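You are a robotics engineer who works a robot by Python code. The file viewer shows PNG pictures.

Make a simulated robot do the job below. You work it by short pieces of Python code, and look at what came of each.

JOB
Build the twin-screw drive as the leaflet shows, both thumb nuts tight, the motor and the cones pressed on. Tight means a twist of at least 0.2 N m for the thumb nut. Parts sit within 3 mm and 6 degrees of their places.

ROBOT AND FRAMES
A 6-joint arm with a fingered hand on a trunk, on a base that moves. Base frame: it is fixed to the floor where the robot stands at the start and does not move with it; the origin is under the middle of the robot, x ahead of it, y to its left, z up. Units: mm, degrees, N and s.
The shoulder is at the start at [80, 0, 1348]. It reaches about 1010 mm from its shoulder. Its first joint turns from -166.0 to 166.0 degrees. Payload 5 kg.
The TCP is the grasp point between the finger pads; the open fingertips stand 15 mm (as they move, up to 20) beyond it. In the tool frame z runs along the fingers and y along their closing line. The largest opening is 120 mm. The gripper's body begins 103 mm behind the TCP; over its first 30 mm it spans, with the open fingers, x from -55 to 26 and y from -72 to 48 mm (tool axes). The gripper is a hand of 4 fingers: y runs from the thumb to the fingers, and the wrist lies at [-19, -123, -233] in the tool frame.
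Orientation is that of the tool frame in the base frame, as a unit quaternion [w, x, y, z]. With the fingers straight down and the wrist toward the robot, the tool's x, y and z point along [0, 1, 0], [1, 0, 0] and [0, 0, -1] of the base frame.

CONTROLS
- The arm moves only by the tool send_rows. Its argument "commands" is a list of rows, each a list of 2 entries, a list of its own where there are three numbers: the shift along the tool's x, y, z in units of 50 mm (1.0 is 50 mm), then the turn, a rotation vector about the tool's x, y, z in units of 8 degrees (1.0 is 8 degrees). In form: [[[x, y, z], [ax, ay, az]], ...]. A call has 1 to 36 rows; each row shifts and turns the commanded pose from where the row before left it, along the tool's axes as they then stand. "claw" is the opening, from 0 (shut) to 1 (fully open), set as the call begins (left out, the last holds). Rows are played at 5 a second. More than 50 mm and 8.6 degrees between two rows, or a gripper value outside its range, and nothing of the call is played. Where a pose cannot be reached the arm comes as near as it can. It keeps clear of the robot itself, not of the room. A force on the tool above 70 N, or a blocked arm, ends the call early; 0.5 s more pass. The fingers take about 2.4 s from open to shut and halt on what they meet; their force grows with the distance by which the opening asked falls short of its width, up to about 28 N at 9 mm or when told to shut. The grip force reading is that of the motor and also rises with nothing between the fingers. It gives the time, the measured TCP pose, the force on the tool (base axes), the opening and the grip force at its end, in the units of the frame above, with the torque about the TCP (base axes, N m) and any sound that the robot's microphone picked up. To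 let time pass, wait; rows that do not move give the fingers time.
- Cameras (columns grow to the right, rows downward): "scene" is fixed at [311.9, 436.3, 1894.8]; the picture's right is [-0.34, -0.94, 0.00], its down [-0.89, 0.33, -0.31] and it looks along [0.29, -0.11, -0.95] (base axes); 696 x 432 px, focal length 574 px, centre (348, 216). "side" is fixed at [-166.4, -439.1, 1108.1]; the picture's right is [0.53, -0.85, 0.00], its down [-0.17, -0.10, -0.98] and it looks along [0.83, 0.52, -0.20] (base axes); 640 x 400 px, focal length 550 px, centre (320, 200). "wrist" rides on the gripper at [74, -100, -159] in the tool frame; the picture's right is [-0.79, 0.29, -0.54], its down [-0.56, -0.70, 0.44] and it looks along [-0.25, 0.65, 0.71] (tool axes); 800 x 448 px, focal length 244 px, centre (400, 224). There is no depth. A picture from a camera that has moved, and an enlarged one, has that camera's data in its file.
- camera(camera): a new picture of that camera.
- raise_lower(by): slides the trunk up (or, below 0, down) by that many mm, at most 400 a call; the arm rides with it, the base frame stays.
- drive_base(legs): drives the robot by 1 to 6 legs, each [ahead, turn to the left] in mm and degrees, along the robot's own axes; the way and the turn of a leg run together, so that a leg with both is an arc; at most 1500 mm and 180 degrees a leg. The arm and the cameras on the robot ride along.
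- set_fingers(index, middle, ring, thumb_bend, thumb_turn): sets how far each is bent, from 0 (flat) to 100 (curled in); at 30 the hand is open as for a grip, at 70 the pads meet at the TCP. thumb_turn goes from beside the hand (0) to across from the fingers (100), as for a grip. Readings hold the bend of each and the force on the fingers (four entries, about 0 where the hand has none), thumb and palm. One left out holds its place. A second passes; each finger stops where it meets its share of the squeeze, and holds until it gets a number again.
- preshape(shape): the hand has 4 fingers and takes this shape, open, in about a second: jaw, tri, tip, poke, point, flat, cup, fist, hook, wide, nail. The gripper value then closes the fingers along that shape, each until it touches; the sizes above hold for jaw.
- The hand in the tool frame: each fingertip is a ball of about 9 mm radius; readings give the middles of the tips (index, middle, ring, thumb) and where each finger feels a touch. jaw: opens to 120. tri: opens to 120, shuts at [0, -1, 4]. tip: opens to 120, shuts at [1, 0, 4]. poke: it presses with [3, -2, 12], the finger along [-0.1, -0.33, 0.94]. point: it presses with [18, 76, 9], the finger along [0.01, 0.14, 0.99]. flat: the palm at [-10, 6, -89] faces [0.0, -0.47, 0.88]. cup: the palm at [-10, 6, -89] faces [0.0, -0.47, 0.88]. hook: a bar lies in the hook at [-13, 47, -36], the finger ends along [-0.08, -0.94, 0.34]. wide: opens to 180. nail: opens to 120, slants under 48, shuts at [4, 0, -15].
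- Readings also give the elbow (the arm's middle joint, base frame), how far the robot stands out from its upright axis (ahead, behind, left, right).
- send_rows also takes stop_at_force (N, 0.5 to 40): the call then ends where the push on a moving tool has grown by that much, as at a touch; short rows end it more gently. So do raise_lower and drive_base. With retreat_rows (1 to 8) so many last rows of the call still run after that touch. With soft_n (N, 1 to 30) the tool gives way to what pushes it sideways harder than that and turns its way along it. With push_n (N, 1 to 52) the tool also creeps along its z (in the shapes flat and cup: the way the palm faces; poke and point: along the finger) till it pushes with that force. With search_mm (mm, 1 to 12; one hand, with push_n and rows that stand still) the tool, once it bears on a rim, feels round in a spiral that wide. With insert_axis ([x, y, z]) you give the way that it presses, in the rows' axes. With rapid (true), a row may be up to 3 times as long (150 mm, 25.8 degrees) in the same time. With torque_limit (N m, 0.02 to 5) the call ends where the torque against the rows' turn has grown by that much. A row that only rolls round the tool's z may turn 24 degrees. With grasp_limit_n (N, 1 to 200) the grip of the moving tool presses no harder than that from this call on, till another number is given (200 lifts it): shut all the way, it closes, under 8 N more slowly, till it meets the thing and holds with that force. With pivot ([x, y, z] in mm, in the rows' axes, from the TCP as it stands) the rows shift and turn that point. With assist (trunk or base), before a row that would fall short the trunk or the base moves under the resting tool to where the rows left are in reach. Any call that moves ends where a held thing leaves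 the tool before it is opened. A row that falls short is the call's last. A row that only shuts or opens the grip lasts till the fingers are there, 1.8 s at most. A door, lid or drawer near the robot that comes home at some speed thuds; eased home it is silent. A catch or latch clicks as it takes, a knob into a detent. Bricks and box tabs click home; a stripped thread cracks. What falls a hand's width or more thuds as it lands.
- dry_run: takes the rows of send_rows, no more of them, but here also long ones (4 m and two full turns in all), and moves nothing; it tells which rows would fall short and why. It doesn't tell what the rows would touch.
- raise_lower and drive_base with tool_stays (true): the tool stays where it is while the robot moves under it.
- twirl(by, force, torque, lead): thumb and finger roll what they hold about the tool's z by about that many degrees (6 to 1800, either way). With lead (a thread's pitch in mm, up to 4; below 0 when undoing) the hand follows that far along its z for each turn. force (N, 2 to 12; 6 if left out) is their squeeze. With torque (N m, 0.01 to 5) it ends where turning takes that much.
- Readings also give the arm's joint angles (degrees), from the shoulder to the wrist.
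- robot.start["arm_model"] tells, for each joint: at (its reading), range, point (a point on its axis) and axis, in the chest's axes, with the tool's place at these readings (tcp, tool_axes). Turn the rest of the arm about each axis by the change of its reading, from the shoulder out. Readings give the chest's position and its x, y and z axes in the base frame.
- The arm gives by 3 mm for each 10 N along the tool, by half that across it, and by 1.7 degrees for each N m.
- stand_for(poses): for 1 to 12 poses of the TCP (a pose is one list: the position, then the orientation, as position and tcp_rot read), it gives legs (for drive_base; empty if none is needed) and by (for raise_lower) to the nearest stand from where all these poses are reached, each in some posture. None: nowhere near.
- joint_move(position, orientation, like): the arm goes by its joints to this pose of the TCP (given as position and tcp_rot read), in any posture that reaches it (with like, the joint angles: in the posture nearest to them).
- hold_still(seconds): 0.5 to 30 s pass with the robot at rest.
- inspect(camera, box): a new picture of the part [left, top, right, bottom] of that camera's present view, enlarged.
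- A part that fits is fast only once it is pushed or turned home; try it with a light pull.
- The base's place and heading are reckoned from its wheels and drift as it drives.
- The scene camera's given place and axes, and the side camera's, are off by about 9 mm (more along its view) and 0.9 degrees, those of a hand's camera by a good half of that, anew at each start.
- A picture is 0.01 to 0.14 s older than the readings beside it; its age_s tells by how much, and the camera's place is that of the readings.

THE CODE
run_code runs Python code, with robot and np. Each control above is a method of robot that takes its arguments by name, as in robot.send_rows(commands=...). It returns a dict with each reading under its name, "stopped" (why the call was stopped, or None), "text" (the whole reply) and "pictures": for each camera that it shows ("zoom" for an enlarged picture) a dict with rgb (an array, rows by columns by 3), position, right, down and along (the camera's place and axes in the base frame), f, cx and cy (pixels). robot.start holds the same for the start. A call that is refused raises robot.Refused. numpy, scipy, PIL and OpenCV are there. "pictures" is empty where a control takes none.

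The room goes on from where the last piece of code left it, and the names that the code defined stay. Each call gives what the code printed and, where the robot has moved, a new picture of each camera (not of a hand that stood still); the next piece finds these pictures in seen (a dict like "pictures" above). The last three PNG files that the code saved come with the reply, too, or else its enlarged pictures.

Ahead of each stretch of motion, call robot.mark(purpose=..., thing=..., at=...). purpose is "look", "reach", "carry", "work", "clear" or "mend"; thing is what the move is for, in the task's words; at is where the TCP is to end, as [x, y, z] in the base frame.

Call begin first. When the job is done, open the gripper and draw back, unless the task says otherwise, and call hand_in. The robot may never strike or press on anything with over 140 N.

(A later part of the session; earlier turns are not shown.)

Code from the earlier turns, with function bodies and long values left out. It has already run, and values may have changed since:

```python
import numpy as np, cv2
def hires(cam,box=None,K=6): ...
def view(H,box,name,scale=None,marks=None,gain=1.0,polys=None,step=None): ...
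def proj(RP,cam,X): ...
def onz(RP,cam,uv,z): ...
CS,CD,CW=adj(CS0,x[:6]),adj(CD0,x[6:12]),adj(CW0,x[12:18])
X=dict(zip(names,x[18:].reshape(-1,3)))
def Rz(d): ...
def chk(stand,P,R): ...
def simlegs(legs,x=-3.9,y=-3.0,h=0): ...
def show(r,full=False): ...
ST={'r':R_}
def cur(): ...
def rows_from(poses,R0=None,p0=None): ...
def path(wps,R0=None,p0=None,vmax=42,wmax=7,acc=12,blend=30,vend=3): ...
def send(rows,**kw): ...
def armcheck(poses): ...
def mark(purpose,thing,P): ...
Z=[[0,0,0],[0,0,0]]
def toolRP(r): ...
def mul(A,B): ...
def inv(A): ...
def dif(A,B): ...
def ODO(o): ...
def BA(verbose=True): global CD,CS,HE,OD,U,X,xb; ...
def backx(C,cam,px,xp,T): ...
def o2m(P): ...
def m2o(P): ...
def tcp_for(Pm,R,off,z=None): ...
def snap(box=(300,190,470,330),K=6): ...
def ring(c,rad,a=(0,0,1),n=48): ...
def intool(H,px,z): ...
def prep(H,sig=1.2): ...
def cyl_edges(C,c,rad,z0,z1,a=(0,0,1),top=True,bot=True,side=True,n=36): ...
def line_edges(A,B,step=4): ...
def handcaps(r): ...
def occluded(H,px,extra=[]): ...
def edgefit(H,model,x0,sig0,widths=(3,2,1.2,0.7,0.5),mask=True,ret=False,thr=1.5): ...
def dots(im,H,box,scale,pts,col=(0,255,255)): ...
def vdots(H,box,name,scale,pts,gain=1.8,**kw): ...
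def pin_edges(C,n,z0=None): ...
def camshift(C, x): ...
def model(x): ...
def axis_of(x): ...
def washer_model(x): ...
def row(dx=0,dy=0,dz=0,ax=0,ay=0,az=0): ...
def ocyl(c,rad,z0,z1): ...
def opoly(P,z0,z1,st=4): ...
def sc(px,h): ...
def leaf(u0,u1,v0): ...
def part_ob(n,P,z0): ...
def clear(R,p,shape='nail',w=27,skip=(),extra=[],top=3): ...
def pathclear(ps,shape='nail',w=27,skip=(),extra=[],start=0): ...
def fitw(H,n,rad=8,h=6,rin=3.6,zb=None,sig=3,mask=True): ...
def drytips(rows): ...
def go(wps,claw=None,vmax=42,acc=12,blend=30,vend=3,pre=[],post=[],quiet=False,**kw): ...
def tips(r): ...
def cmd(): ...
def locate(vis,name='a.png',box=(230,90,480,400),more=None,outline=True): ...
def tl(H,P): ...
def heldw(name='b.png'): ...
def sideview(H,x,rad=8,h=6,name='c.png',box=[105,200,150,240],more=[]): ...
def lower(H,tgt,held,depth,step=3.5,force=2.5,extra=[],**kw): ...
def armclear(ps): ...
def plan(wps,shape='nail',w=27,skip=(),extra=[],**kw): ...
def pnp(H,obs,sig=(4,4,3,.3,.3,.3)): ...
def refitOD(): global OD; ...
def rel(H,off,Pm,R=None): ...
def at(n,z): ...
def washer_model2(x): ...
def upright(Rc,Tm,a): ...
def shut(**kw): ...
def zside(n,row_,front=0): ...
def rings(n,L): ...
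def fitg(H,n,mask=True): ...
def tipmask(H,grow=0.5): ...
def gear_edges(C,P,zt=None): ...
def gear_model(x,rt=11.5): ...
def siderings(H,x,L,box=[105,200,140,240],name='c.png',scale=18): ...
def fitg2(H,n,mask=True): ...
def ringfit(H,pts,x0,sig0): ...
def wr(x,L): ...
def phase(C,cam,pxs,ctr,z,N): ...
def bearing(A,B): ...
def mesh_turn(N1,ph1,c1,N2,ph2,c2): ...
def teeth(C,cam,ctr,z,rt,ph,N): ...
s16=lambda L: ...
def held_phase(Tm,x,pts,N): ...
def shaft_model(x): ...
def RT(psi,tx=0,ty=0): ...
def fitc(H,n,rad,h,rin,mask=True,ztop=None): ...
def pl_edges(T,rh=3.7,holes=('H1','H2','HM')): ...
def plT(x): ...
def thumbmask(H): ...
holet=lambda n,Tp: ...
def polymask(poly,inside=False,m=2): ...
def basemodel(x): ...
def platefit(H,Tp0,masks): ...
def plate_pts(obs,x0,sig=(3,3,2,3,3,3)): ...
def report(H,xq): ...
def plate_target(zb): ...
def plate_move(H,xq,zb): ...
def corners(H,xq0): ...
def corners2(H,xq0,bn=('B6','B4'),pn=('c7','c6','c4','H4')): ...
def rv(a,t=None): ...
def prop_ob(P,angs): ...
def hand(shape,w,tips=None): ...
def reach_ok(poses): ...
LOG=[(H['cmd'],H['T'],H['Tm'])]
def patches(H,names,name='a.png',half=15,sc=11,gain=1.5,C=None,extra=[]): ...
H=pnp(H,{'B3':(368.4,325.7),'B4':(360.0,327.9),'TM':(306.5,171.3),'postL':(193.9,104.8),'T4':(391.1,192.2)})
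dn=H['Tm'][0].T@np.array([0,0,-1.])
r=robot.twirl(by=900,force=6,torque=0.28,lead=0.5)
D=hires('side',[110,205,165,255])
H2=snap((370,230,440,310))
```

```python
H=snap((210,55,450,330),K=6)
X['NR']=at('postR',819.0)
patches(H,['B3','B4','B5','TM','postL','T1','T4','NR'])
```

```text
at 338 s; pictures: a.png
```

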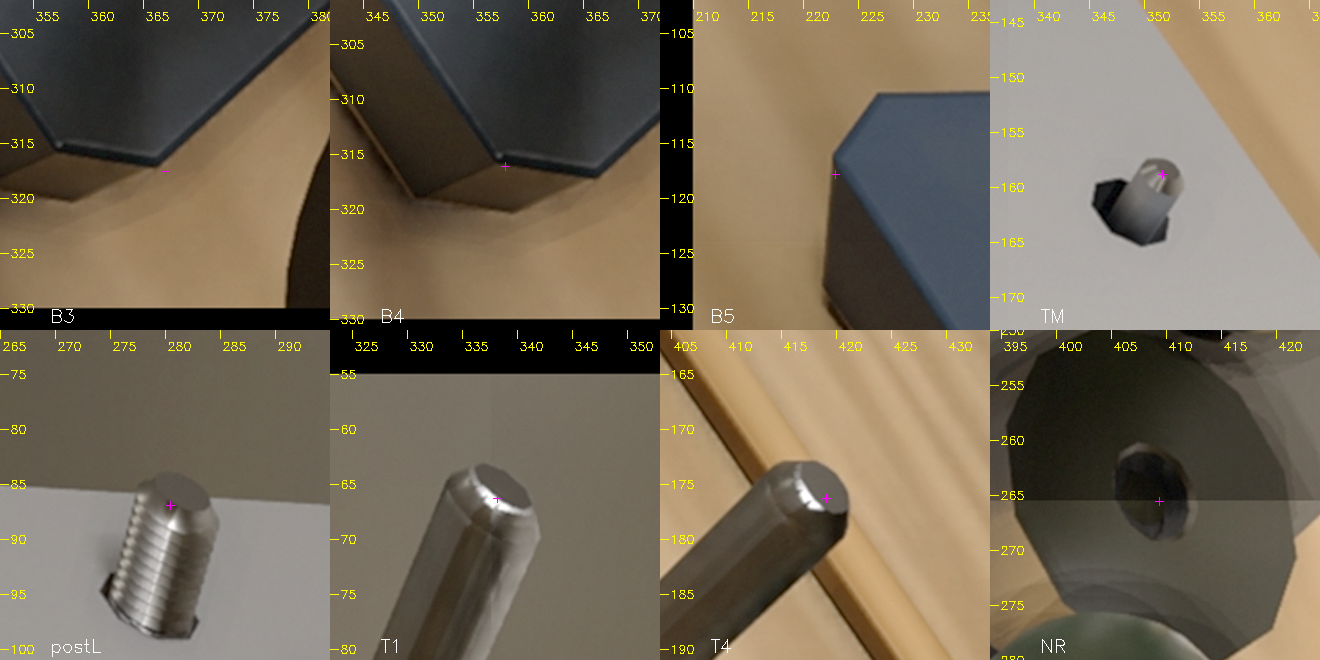

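```python
H=pnp(H,{'B3':(366.3,317.0),'B4':(357.0,315.9),'B5':(222.7,116.4),'TM':(351.7,158.4),'postL':(281.4,85.7),'T1':(338.7,65.3),'T4':(418.9,175.1),'NR':(408.8,264.7)}); H['cmd']=cmd(); LOG.append((H['cmd'],H['T'],H['Tm']))
print('true-cmd',dif(mul(OD,H['cmd']),H['Tm']),'lag',cur()[1]-H['cmd'][1])
t=tl(H,X['NR']); dn=H['Tm'][0].T@np.array([0,0,-1.]); print(t,dn, H['Tm'][1][2])
```

```text
pnp [ 0.21 -0.73 -0.33 -0.12 -0.29  0.31] [-0.2  0.1  0.1 -0.3  0.3  0.  -0.1 -0.2 -0.5  0.2  0.1 -0.1  0.2  0.1  0.1  0.3]
true-cmd [-0.14  0.07  0.72 -0.12 -0.12 -0.3 ] lag [ 0.46  0.41 -0.21]
[ 1.15  1.31 -9.47] [ 0.01 -0.05  1.  ] 809.4955683896819
at 338 s; pictures: scene, wrist, side
```

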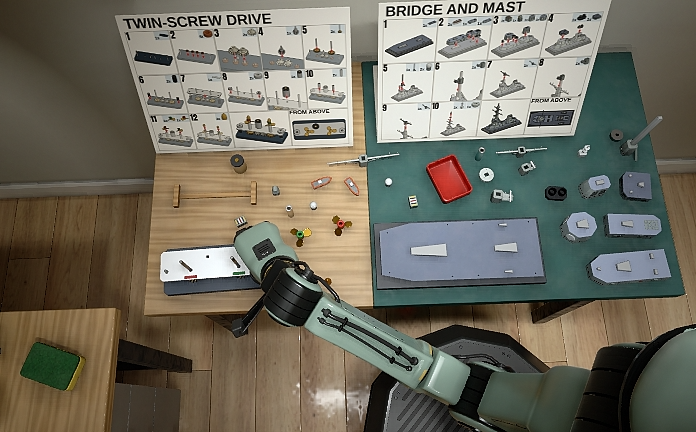

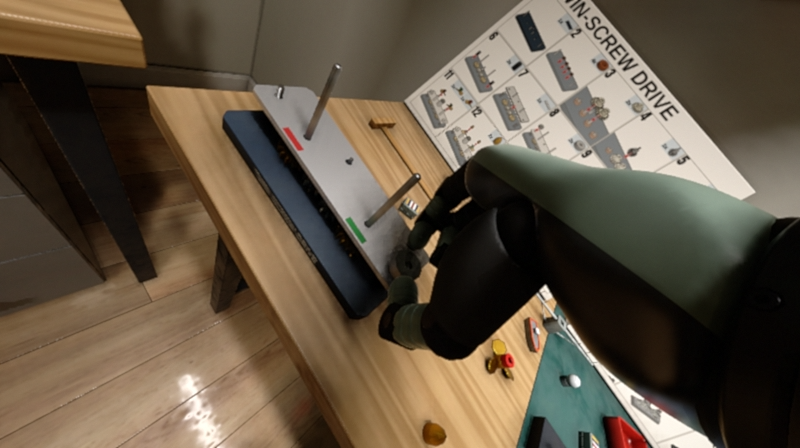

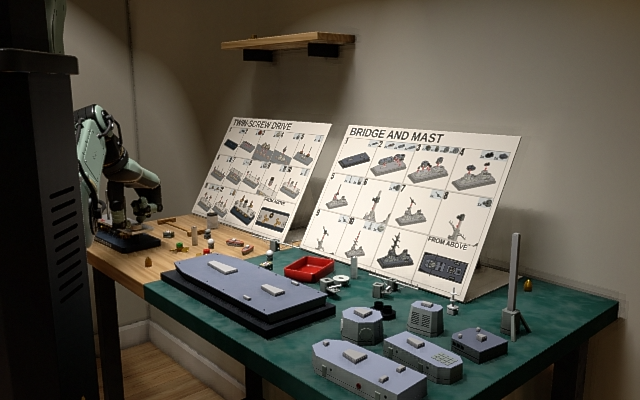

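```python
d=t-np.array([3.5,-1.0,-17.8])
r=send([row(d[0],d[1],1.5),row(0,0,2.5),row(0,0,2),row(0,0,1.3),row(0,0,d[2]-7.3)],claw=33/120,stop_at_force=2.0); show(r); tips(r)
r=shut(grasp_limit_n=18)
r=send([Z]*3); print(r['text'])
H2=snap((370,230,440,310)); view(H2,[370,230,440,310],'b.png',11,gain=1.8)
D=hires('side',[115,208,155,240]); view(D,[115,208,155,240],'c.png',22,gain=1.8)
```

```text
t 339.1 uvz [664.04 444.98 802.2 ] F [-0.4, -1.4, -0.5] M [0.0, -0.01, 0.02] w 33.0 gf 0.1 stopped None
  tips [3.5, 26.3, -14.5] [2.3, -26.7, -17.1] touch None ff [0.0, 0.0, 0.1, 0.0, 0.0, 0.0]
t 340.6 uvz [664.19 445.45 802.3 ] F [1.8, -0.1, 0.3] M [0.0, -0.02, -0.05] w 19.5 gf 17.8 stopped None
  tips [4.0, 18.5, -15.0] [2.7, -19.9, -17.2] touch [[3.9, 12.0, -14.2], -, -, [2.9, -12.5, -16.1]] ff [15.5, 0.0, 0.1, 0.0, 14.2, 0.1]
time: 341.3
position: [623.6, 500.7, 802.3]
tcp_rot: [0.017, 0.63, 0.776, 0.013]
ft_force: [-0.1, -0.3, 0.8]
mean force: [0.42, -0.51, 0.27]
moment: [0.01, -0.02, -0.02]
grip_width: 19.4
finger_force: 17.8
shape: nail
bend: [73.0, 100.0, 100.0, 48.0, 100.0]
finger forces: [15.4, 0.0, 0.1, 0.0, 15.1, 0.0]
fingertips: [[4.0, 18.5, -15.0], [-10.9, -3.1, -68.7], [-32.2, -5.3, -77.1], [2.7, -19.9, -17.2]]
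touch: [[4.3, 12.3, -14.5], -, -, [3.0, -12.2, -17.1]]
joint angles: [-14.3, 2.6, 0.0, 108.6, -20.9, -77.5, 30.6]
elbow: [262.5, 227.9, 942.7]
joints allow a turn about the tool's z of: [70.0, -130.0]
trunk travel left (down, up): [-628.0, 212.0]
robot x, y, heading: [154.5, 149.2, 29.9]
stands out: [656.0, 296.0, 338.0, 338.0]
chest position: [150.6, 146.3, 1349.1]
chest axes: [[0.8665, 0.4992, 0.0], [-0.4992, 0.8665, 0.0], [0.0, 0.0, 1.0]]
at 341 s; pictures: scene, wrist, side, b.png, c.png
```

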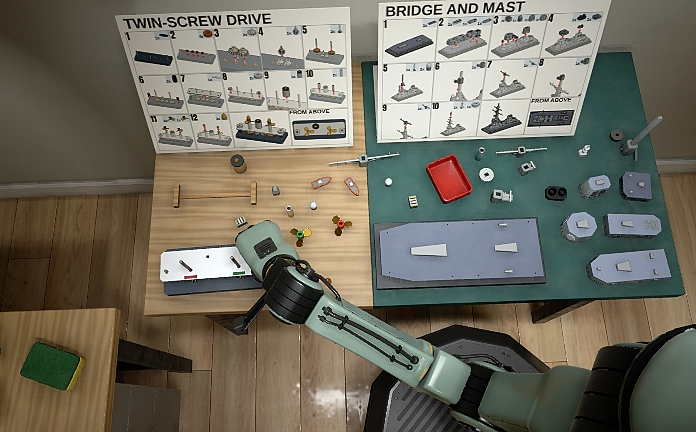

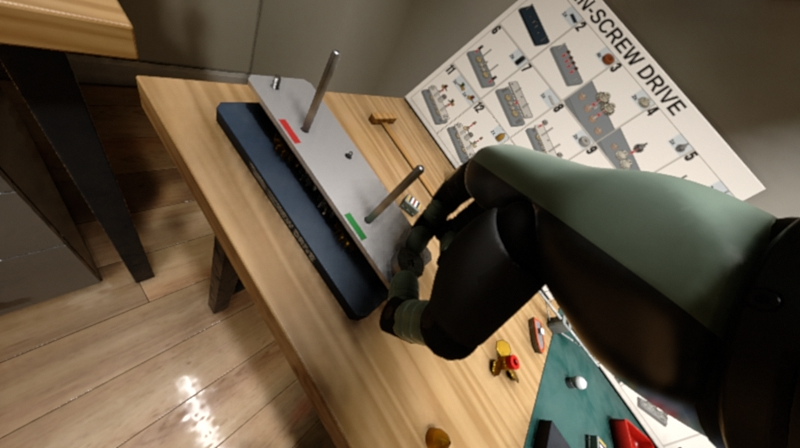

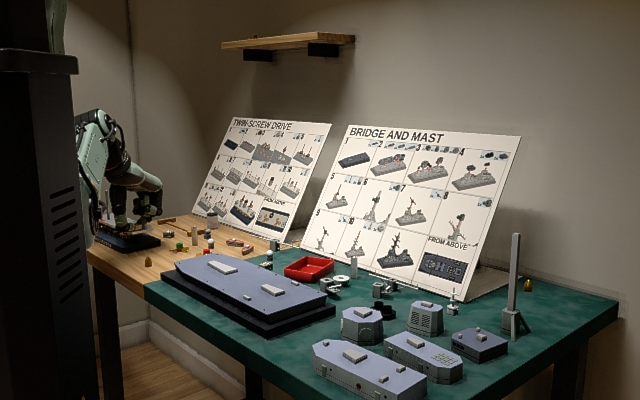

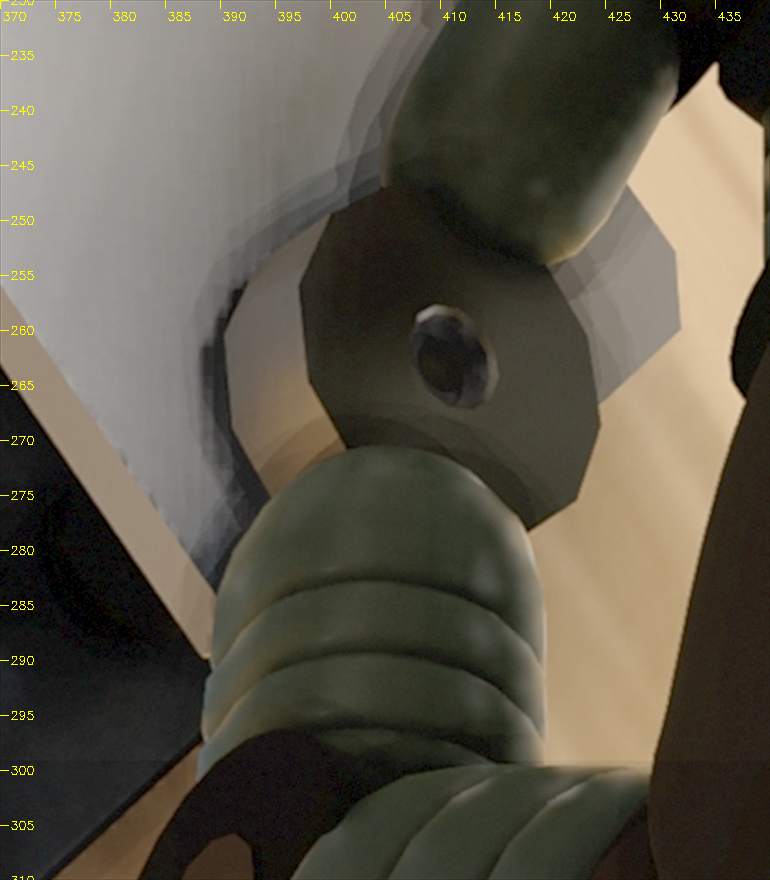

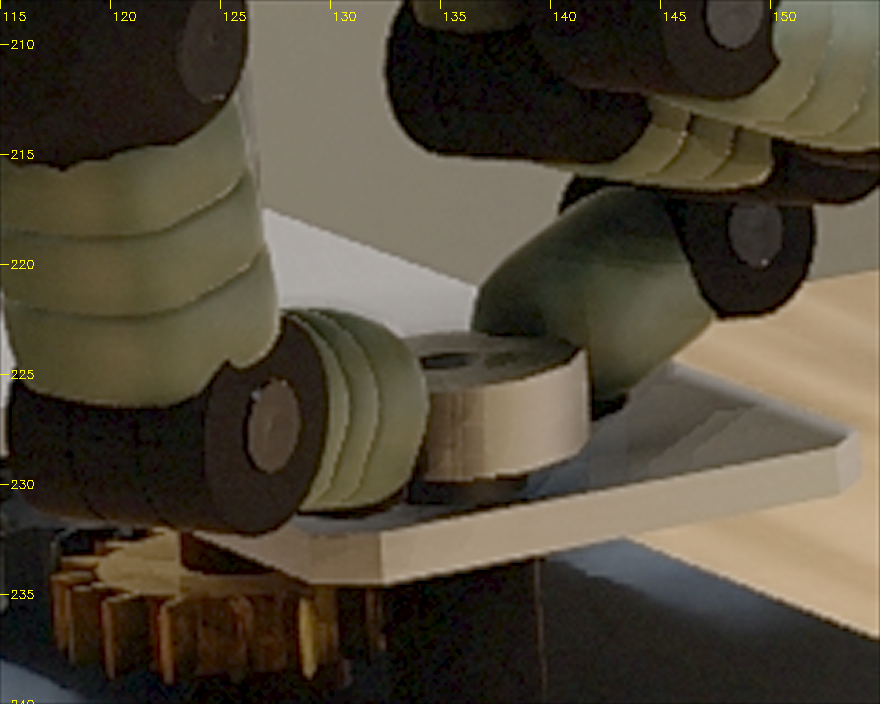

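```python
def nutverts(H2,pxs,z=819.0,c=None):
    P=[onz(H2['C'],'wrist',p,z) for p in pxs]; c=onz(H2['C'],'wrist',c,z)
    return [round(float(np.degrees(np.arctan2(*(q-c)[1::-1]))%30),1) for q in P]
print(nutverts(H2,[(397.2,256.2),(398.2,264.6),(400.1,249.4),(423.4,260.6),(424.6,268.7),(422.4,275.3)],c=(411.1,262.4)))
mark('work','thumb nut',cur()[1])
r=send([row(0,0,0,*(dn*2.5))]*10,torque_limit=0.27,pivot=[3.5,-0.5,-15]); print(r['text'])
H2=snap((370,230,440,310)); view(H2,[370,230,440,310],'b.png',11,gain=1.8)
rr=robot.camera(camera='side'); print(rr['text'])
```

```text
[23.0, 22.8, 21.8, 21.8, 22.0, 23.2]
time: 345.2
position: [622.6, 501.0, 801.3]
tcp_rot: [0.02, 0.781, 0.624, 0.007]
ft_force: [2.6, -0.3, 0.0]
moment: [-0.02, -0.01, 0.2]
grip_width: 18.6
finger_force: 18.2
shape: nail
bend: [73.0, 100.0, 100.0, 48.0, 100.0]
finger forces: [19.2, 0.1, 0.0, 0.0, 16.2, 0.1]
fingertips: [[4.0, 18.5, -15.0], [-10.9, -3.1, -68.7], [-32.2, -5.3, -77.1], [1.2, -19.3, -17.2]]
touch: [[3.0, 11.4, -14.3], -, -, [3.1, -12.2, -16.6]]
joint angles: [-20.6, 7.5, 0.0, 102.5, -34.8, -90.3, 56.5]
elbow: [276.0, 259.2, 951.3]
joints allow a turn about the tool's z of: [40.0, -160.0]
trunk travel left (down, up): [-628.0, 212.0]
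robot x, y, heading: [154.5, 149.2, 29.9]
stands out: [645.0, 296.0, 338.0, 338.0]
chest position: [149.3, 147.2, 1348.8]
chest axes: [[0.8666, 0.4991, -0.0002], [-0.4991, 0.8666, 0.0002], [0.0003, 0.0, 1.0]]
taken
at 345 s; pictures: scene, wrist, side, b.png
```

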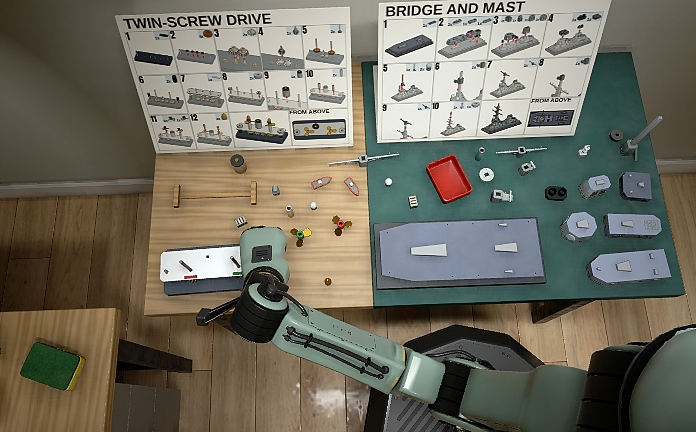

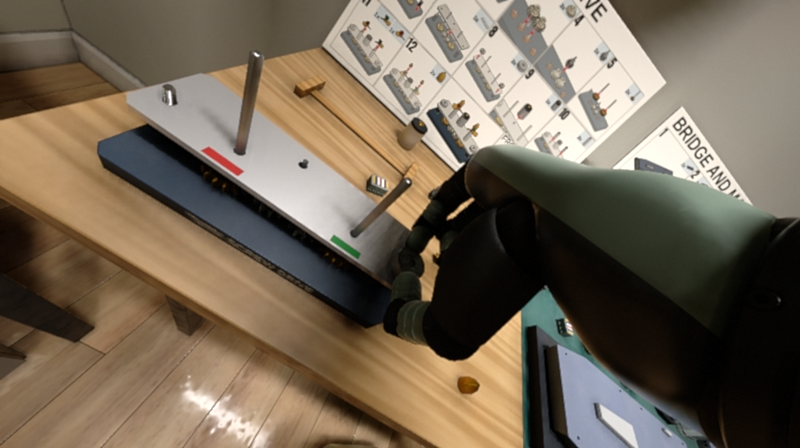

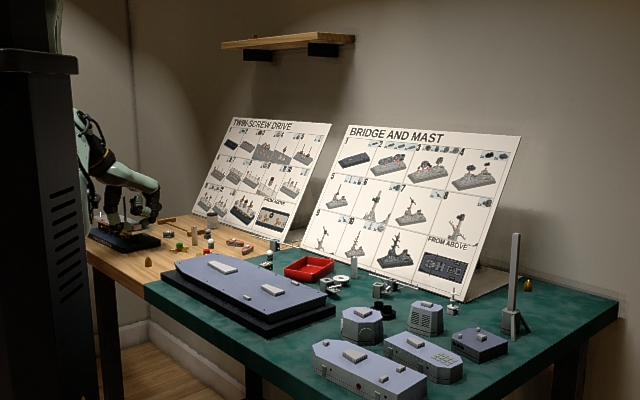

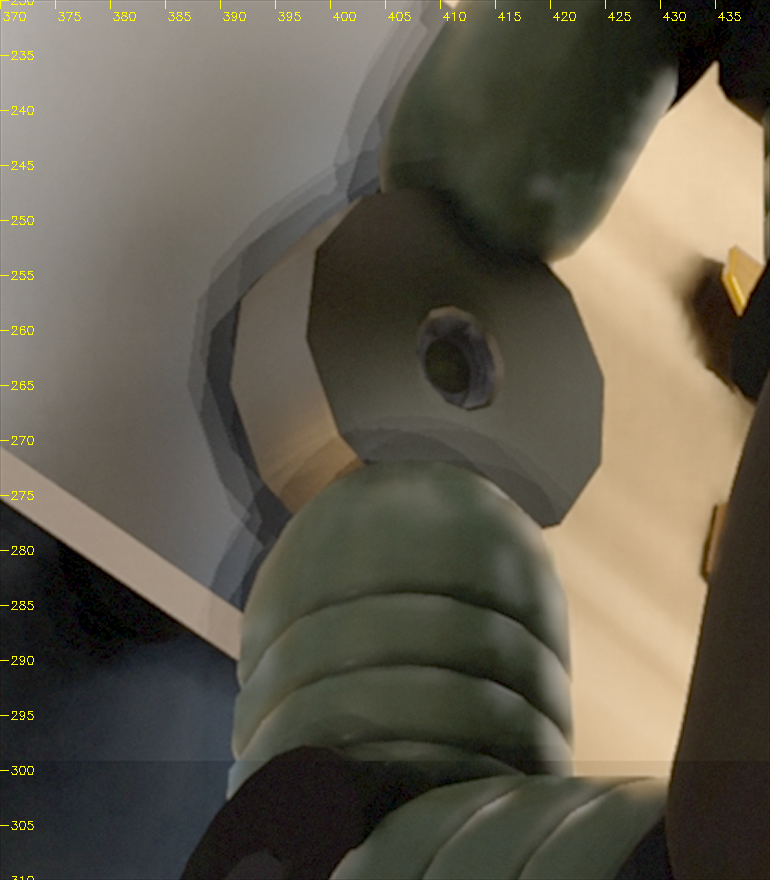

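```python
print(nutverts(H2,[(397.9,260.7),(398.7,253.0),(400.9,269.2),(425.0,264.5),(424.7,272.0),(420.8,277.7),(421.8,256.4)],c=(411.7,262.6)))
D=hires('side',[80,205,170,260]); view(D,[80,205,170,260],'c.png',13,gain=1.8,marks=proj(CD,'side',np.array([X['B3'],X['B4'],X['B2'],X['B5'],X['pc3'],X['pc2'],X['pc5'],X['postL']])))
Ms=[send([Z])['moment'] for i in range(4)]; print(Ms, ST['r']['ft_force'])
```

```text
[14.0, 14.6, 14.0, 13.8, 15.3, 14.8, 14.1]
[[-0.01, 0.06, 0.19], [0.04, 0.02, 0.2], [0.03, 0.08, 0.24], [-0.01, 0.0, 0.21]] [4.1, -1.8, -0.6]
at 347 s; pictures: scene, wrist, side, c.png
```

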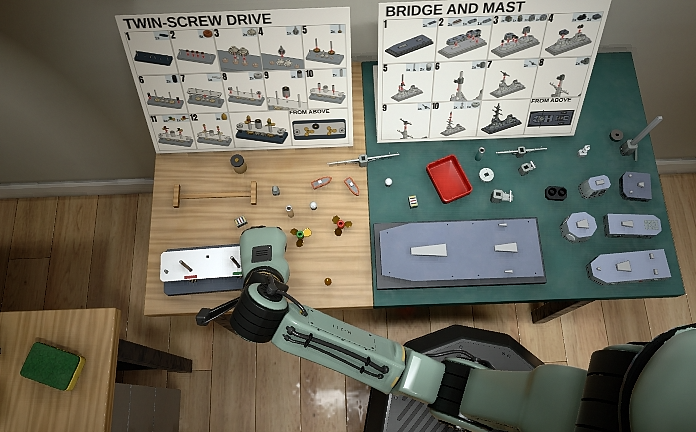

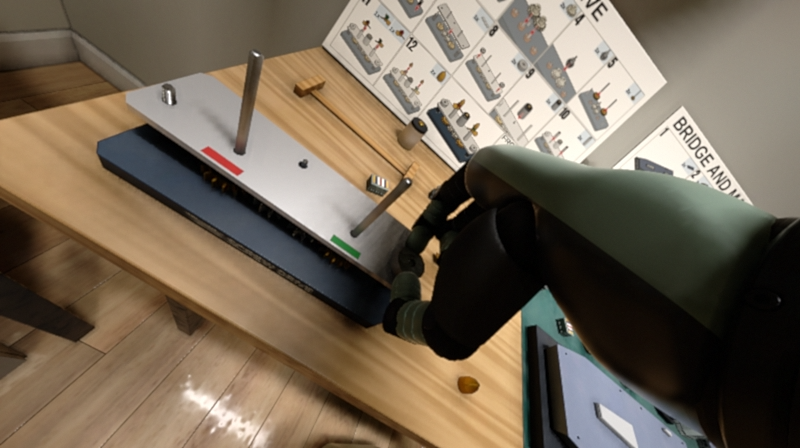

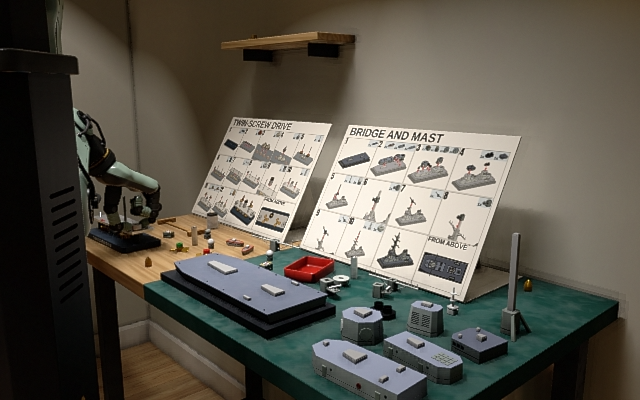

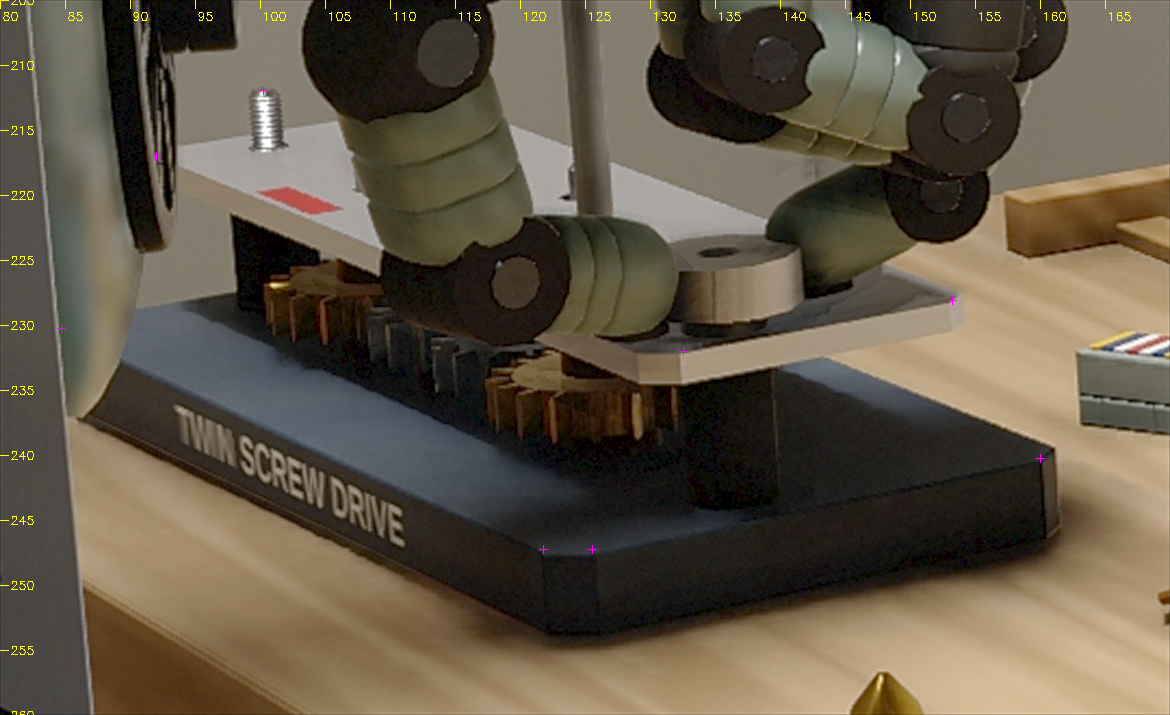

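```python
r=send([row(0,0,0,*(dn*2.0))]*8,torque_limit=0.11,pivot=[3.5,-0.5,-15]); show(r); tips(r)
Ms=[send([Z])['moment'] for i in range(3)]; print(Ms, ST['r']['ft_force'])
H2=snap((370,230,440,310)); view(H2,[370,230,440,310],'b.png',11,gain=1.8)
```

```text
t 348.4 uvz [663.23 442.72 801.2 ] F [2.7, -1.1, 0.6] M [0.03, 0.07, 0.2] w 19.2 gf 17.8 stopped None
  tips [4.0, 18.5, -15.0] [3.0, -21.3, -16.5] touch [[3.5, 12.2, -14.1], -, -, [4.9, -14.4, -17.4]] ff [21.0, 0.1, 0.0, 0.1, 16.5, 0.0]
[[0.03, 0.06, 0.26], [0.06, 0.07, 0.25], [0.05, 0.08, 0.22]] [2.8, -0.9, -0.7]
at 349 s; pictures: scene, wrist, side, b.png
```

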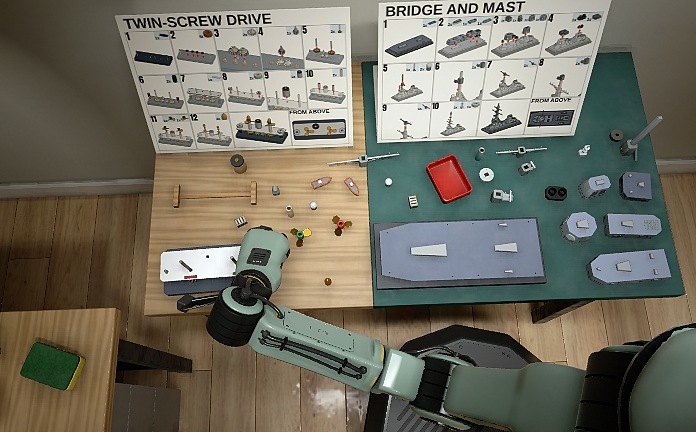

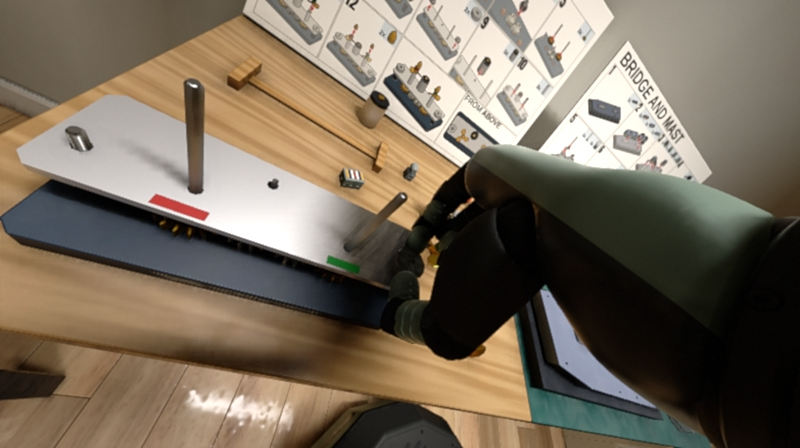

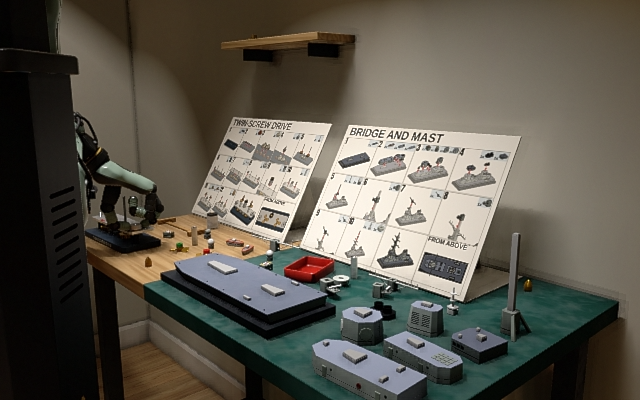

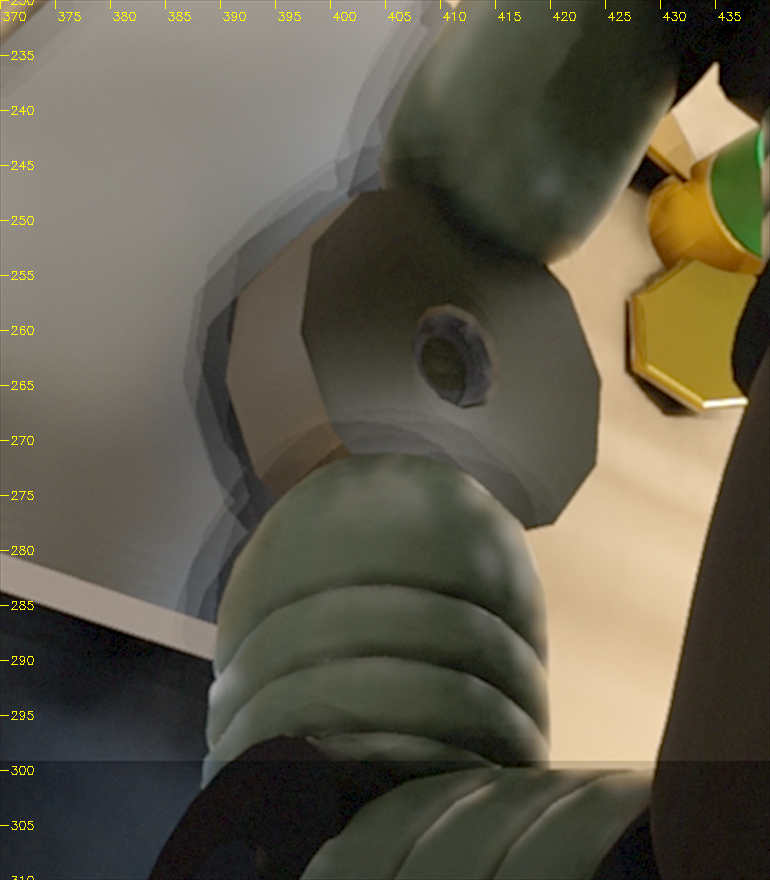

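```python
rows=[row(0,0,0,*(dn*2.0))]*8
print(robot.dry_run(commands=rows)['text'].split('\n')[0])
r=send(rows,torque_limit=0.09,pivot=[3.5,-0.5,-15]); show(r); tips(r)
Ms=[send([Z])['moment'] for i in range(3)]; print(Ms, ST['r']['ft_force'])
H2=snap((370,230,440,310)); view(H2,[370,230,440,310],'b.png',11,gain=1.8)
D=hires('side',[80,205,170,260]); view(D,[80,205,170,260],'c.png',13,gain=1.8,marks=proj(CD,'side',np.array([X['B3'],X['B4'],X['B2'],X['B5'],X['pc3'],X['pc2'],X['pc5'],X['postL']])))
```

```text
every row is in reach
t 351.2 uvz [661.85 442.   801.4 ] F [-1.6, -4.7, 0.6] M [0.09, -0.01, 0.15] w 19.0 gf 18.2 stopped None
  tips [4.2, 16.6, -15.0] [4.8, -20.7, -16.4] touch [[4.8, 12.1, -15.1], -, -, [3.8, -13.8, -17.1]] ff [16.0, 0.0, 0.0, 0.0, 15.2, 0.0]
[[0.09, -0.01, 0.08], [0.07, -0.01, 0.13], [0.07, -0.01, 0.09]] [-1.8, -4.6, -0.4]
at 352 s; pictures: scene, wrist, side, b.png, c.png
```

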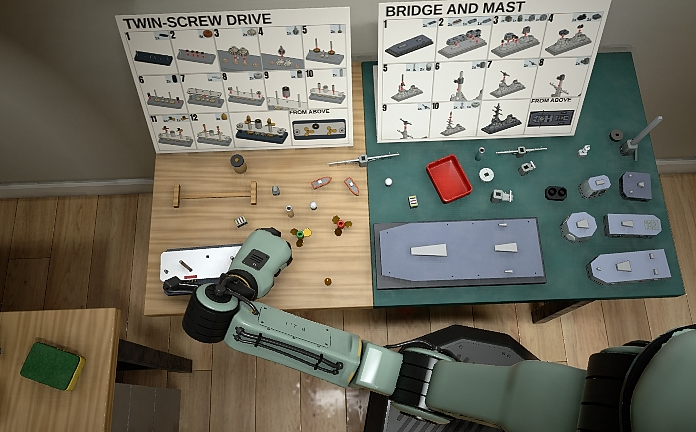

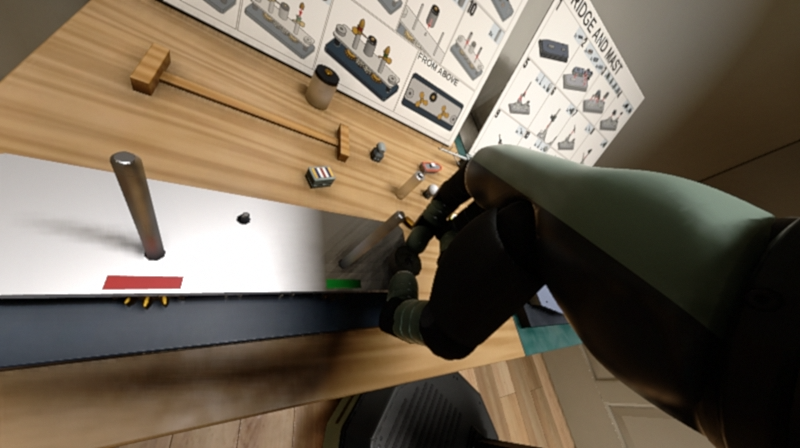

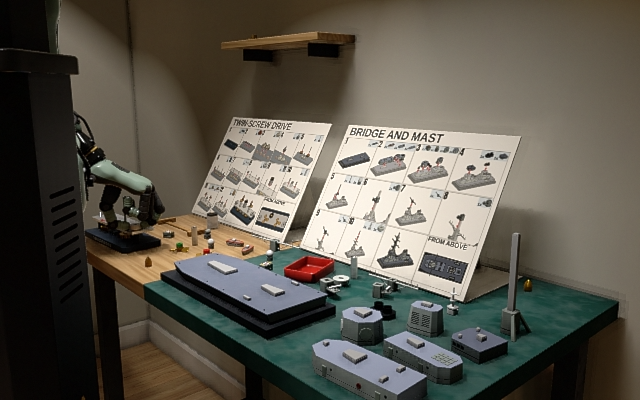

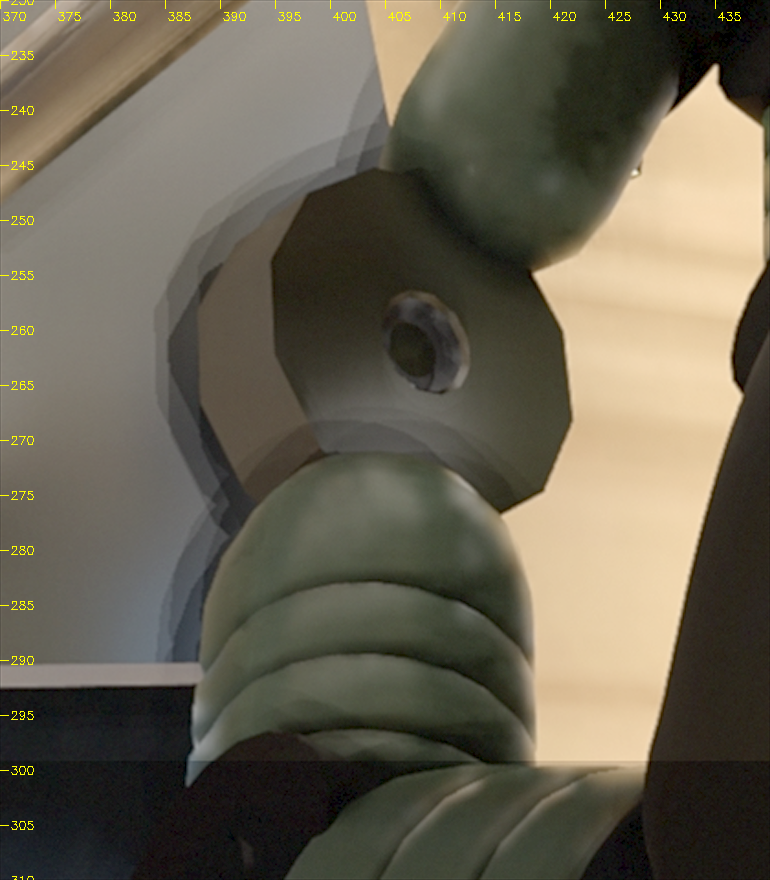

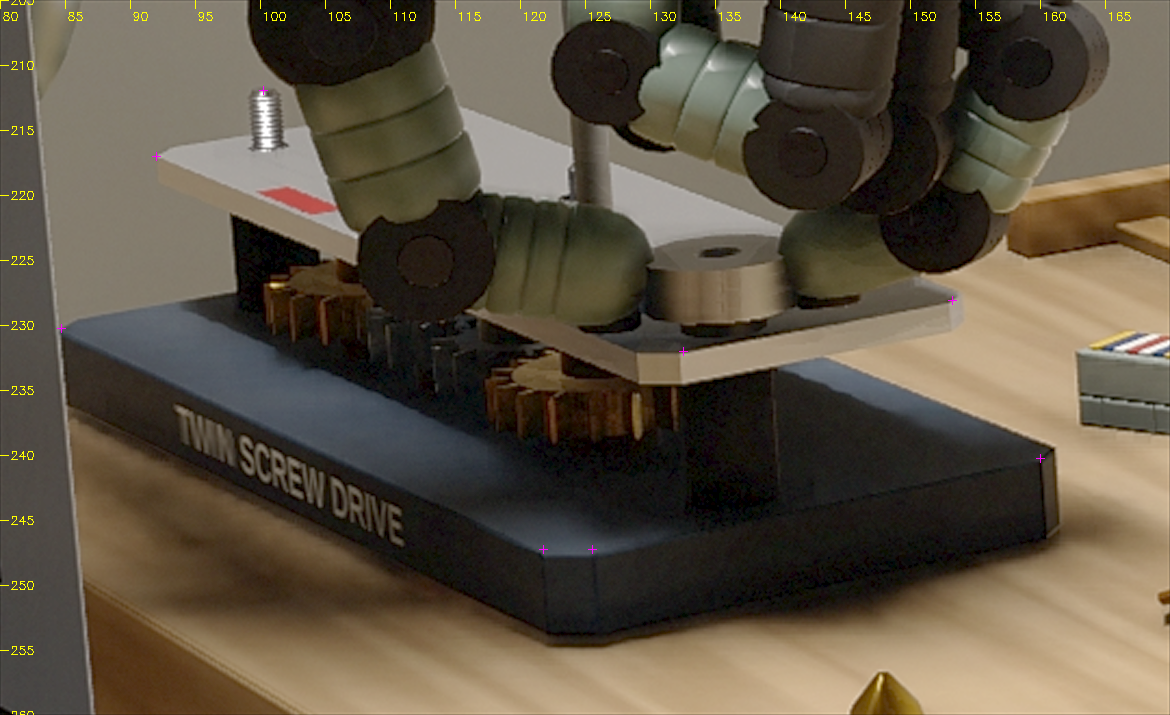

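```python
print(nutverts(H2,[(394.7,254.0),(395.0,262.1),(398.0,247.6),(404.3,245.3),(421.2,259.9),(422.0,268.1),(419.4,274.5)],c=(408.7,261.0)))
refitOD()
def arc(P,off,psis,z,tx=-2.5):
    return [(RT(s,tx),tcp_for(P,RT(s,tx),off,z=z)) for s in psis]
R0,p0=cmd()
ps=arc(X['NR'],[3.4,-0.8,-17],[-23,-15,-7,1,9,17,25,30.4,32.4],802.8)
print(ps[0][1]-p0)
r=send([Z]+rows_from(ps,R0,p0),claw=33/120); show(r); tips(r)
H2=snap((370,230,440,310)); view(H2,[370,230,440,310],'b.png',11,gain=1.8,marks=[proj(HE,'wrist',np.array([3.4,-0.8,-17]))])
```

```text
[23.2, 21.9, 22.5, 21.1, 22.3, 21.5, 22.2]
OD [0.04 3.07 0.14] [[ 0.12  0.69]
 [ 0.21 -0.36]
 [-0.32 -0.33]]
[0.43 0.05 0.53]
t 356.1 uvz [666.06 445.39 803.8 ] F [-0.5, -0.3, 0.2] M [-0.04, 0.02, 0.03] w 34.7 gf 0.0 stopped None
  tips [3.3, 26.9, -14.6] [3.1, -26.6, -15.9] touch None ff [0.0, 0.0, 0.0, 0.0, 0.0, 0.0]
at 356 s; pictures: scene, wrist, side, b.png
```

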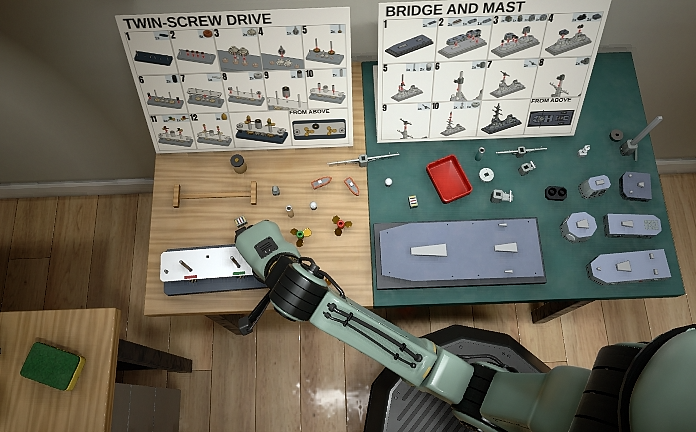

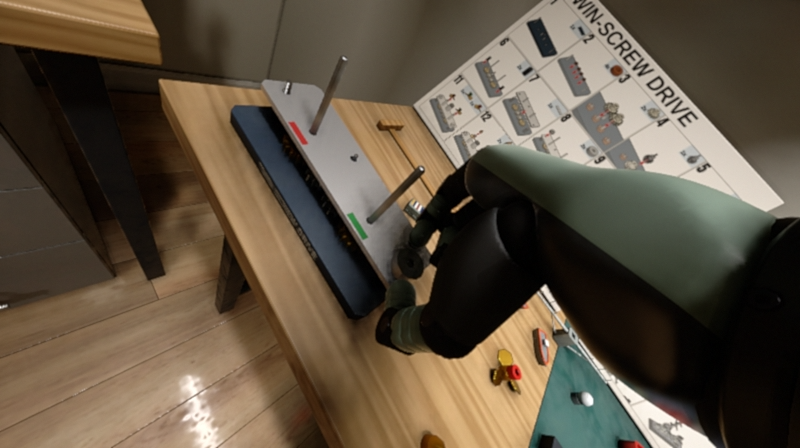

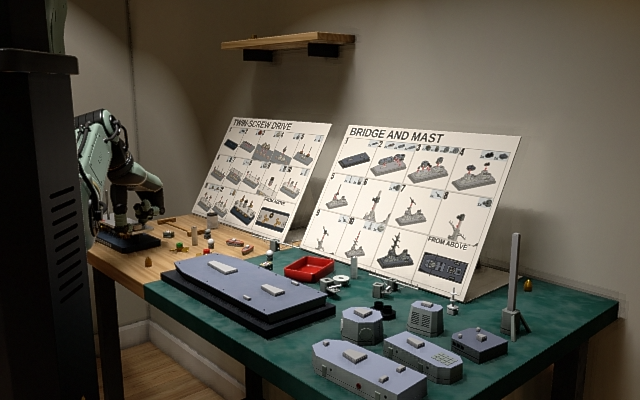

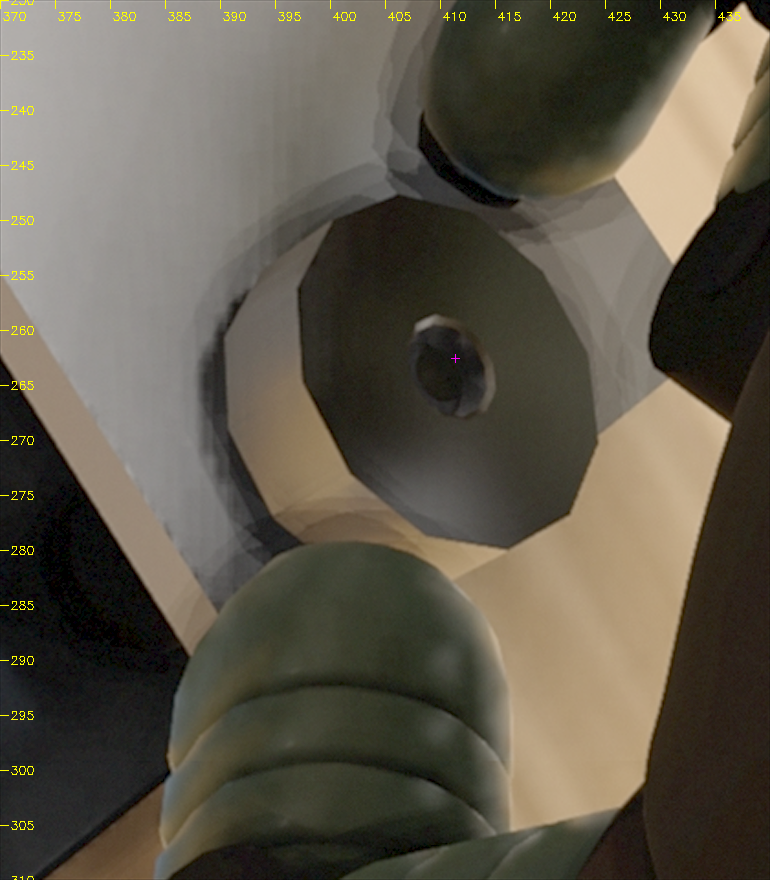

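```python
r=send([row(0,0,1.2),Z],claw=0,grasp_limit_n=200); show(r); tips(r)
r=send([Z]); show(r); tips(r)
if r['finger_force']>20:
    r=send([row(0,0,0,*(dn*3.0))]*14,torque_limit=0.32,pivot=[3.5,-0.5,-15]); show(r); tips(r)
    Ms=[send([Z])['moment'] for i in range(3)]; print(Ms, ST['r']['ft_force'], ST['r']['tcp_rot'])
H2=snap((370,230,440,310)); view(H2,[370,230,440,310],'b.png',11,gain=1.8)
D=hires('side',[80,205,170,260]); view(D,[80,205,170,260],'c.png',13,gain=1.8,marks=proj(CD,'side',np.array([X['B3'],X['B4'],X['B2'],X['B5'],X['pc3'],X['pc2'],X['pc5'],X['postL']])))
```

```text
t 356.9 uvz [665.56 445.13 801.5 ] F [2.1, 0.4, 0.5] M [-0.03, 0.03, -0.03] w 20.6 gf 19.2 stopped None
  tips [4.5, 19.2, -12.3] [2.9, -23.1, -15.8] touch [[5.3, 12.4, -14.5], -, -, [1.8, -14.1, -15.5]] ff [3.5, 0.0, 0.0, 0.0, 1.6, 0.1]
t 357.6 uvz [666.04 444.35 801.2 ] F [-0.7, 2.0, -0.1] M [-0.03, -0.01, -0.15] w 17.4 gf 28.4 stopped None
  tips [13.3, 14.8, -15.1] [3.4, -20.2, -17.3] touch [[11.2, 10.6, -15.2], -, -, [2.4, -13.1, -16.5]] ff [22.3, 0.1, 0.1, 0.0, 22.6, 0.0]
t 360.9 uvz [668.57 444.71 802.9 ] F [7.6, 11.8, -0.3] M [-0.2, 0.16, 0.15] w 0.0 gf 27.8 stopped None
  tips [5.8, 5.2, -15.0] [5.8, -6.6, -17.1] touch None ff [0.1, 0.0, 0.1, 0.0, 0.0, 0.0]
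[[-0.19, 0.11, 0.09], [-0.18, 0.09, 0.14], [-0.19, 0.17, 0.13]] [6.7, 11.8, -0.5] [0.015, 0.851, 0.526, 0.007]
at 362 s; pictures: scene, wrist, side, b.png, c.png
```

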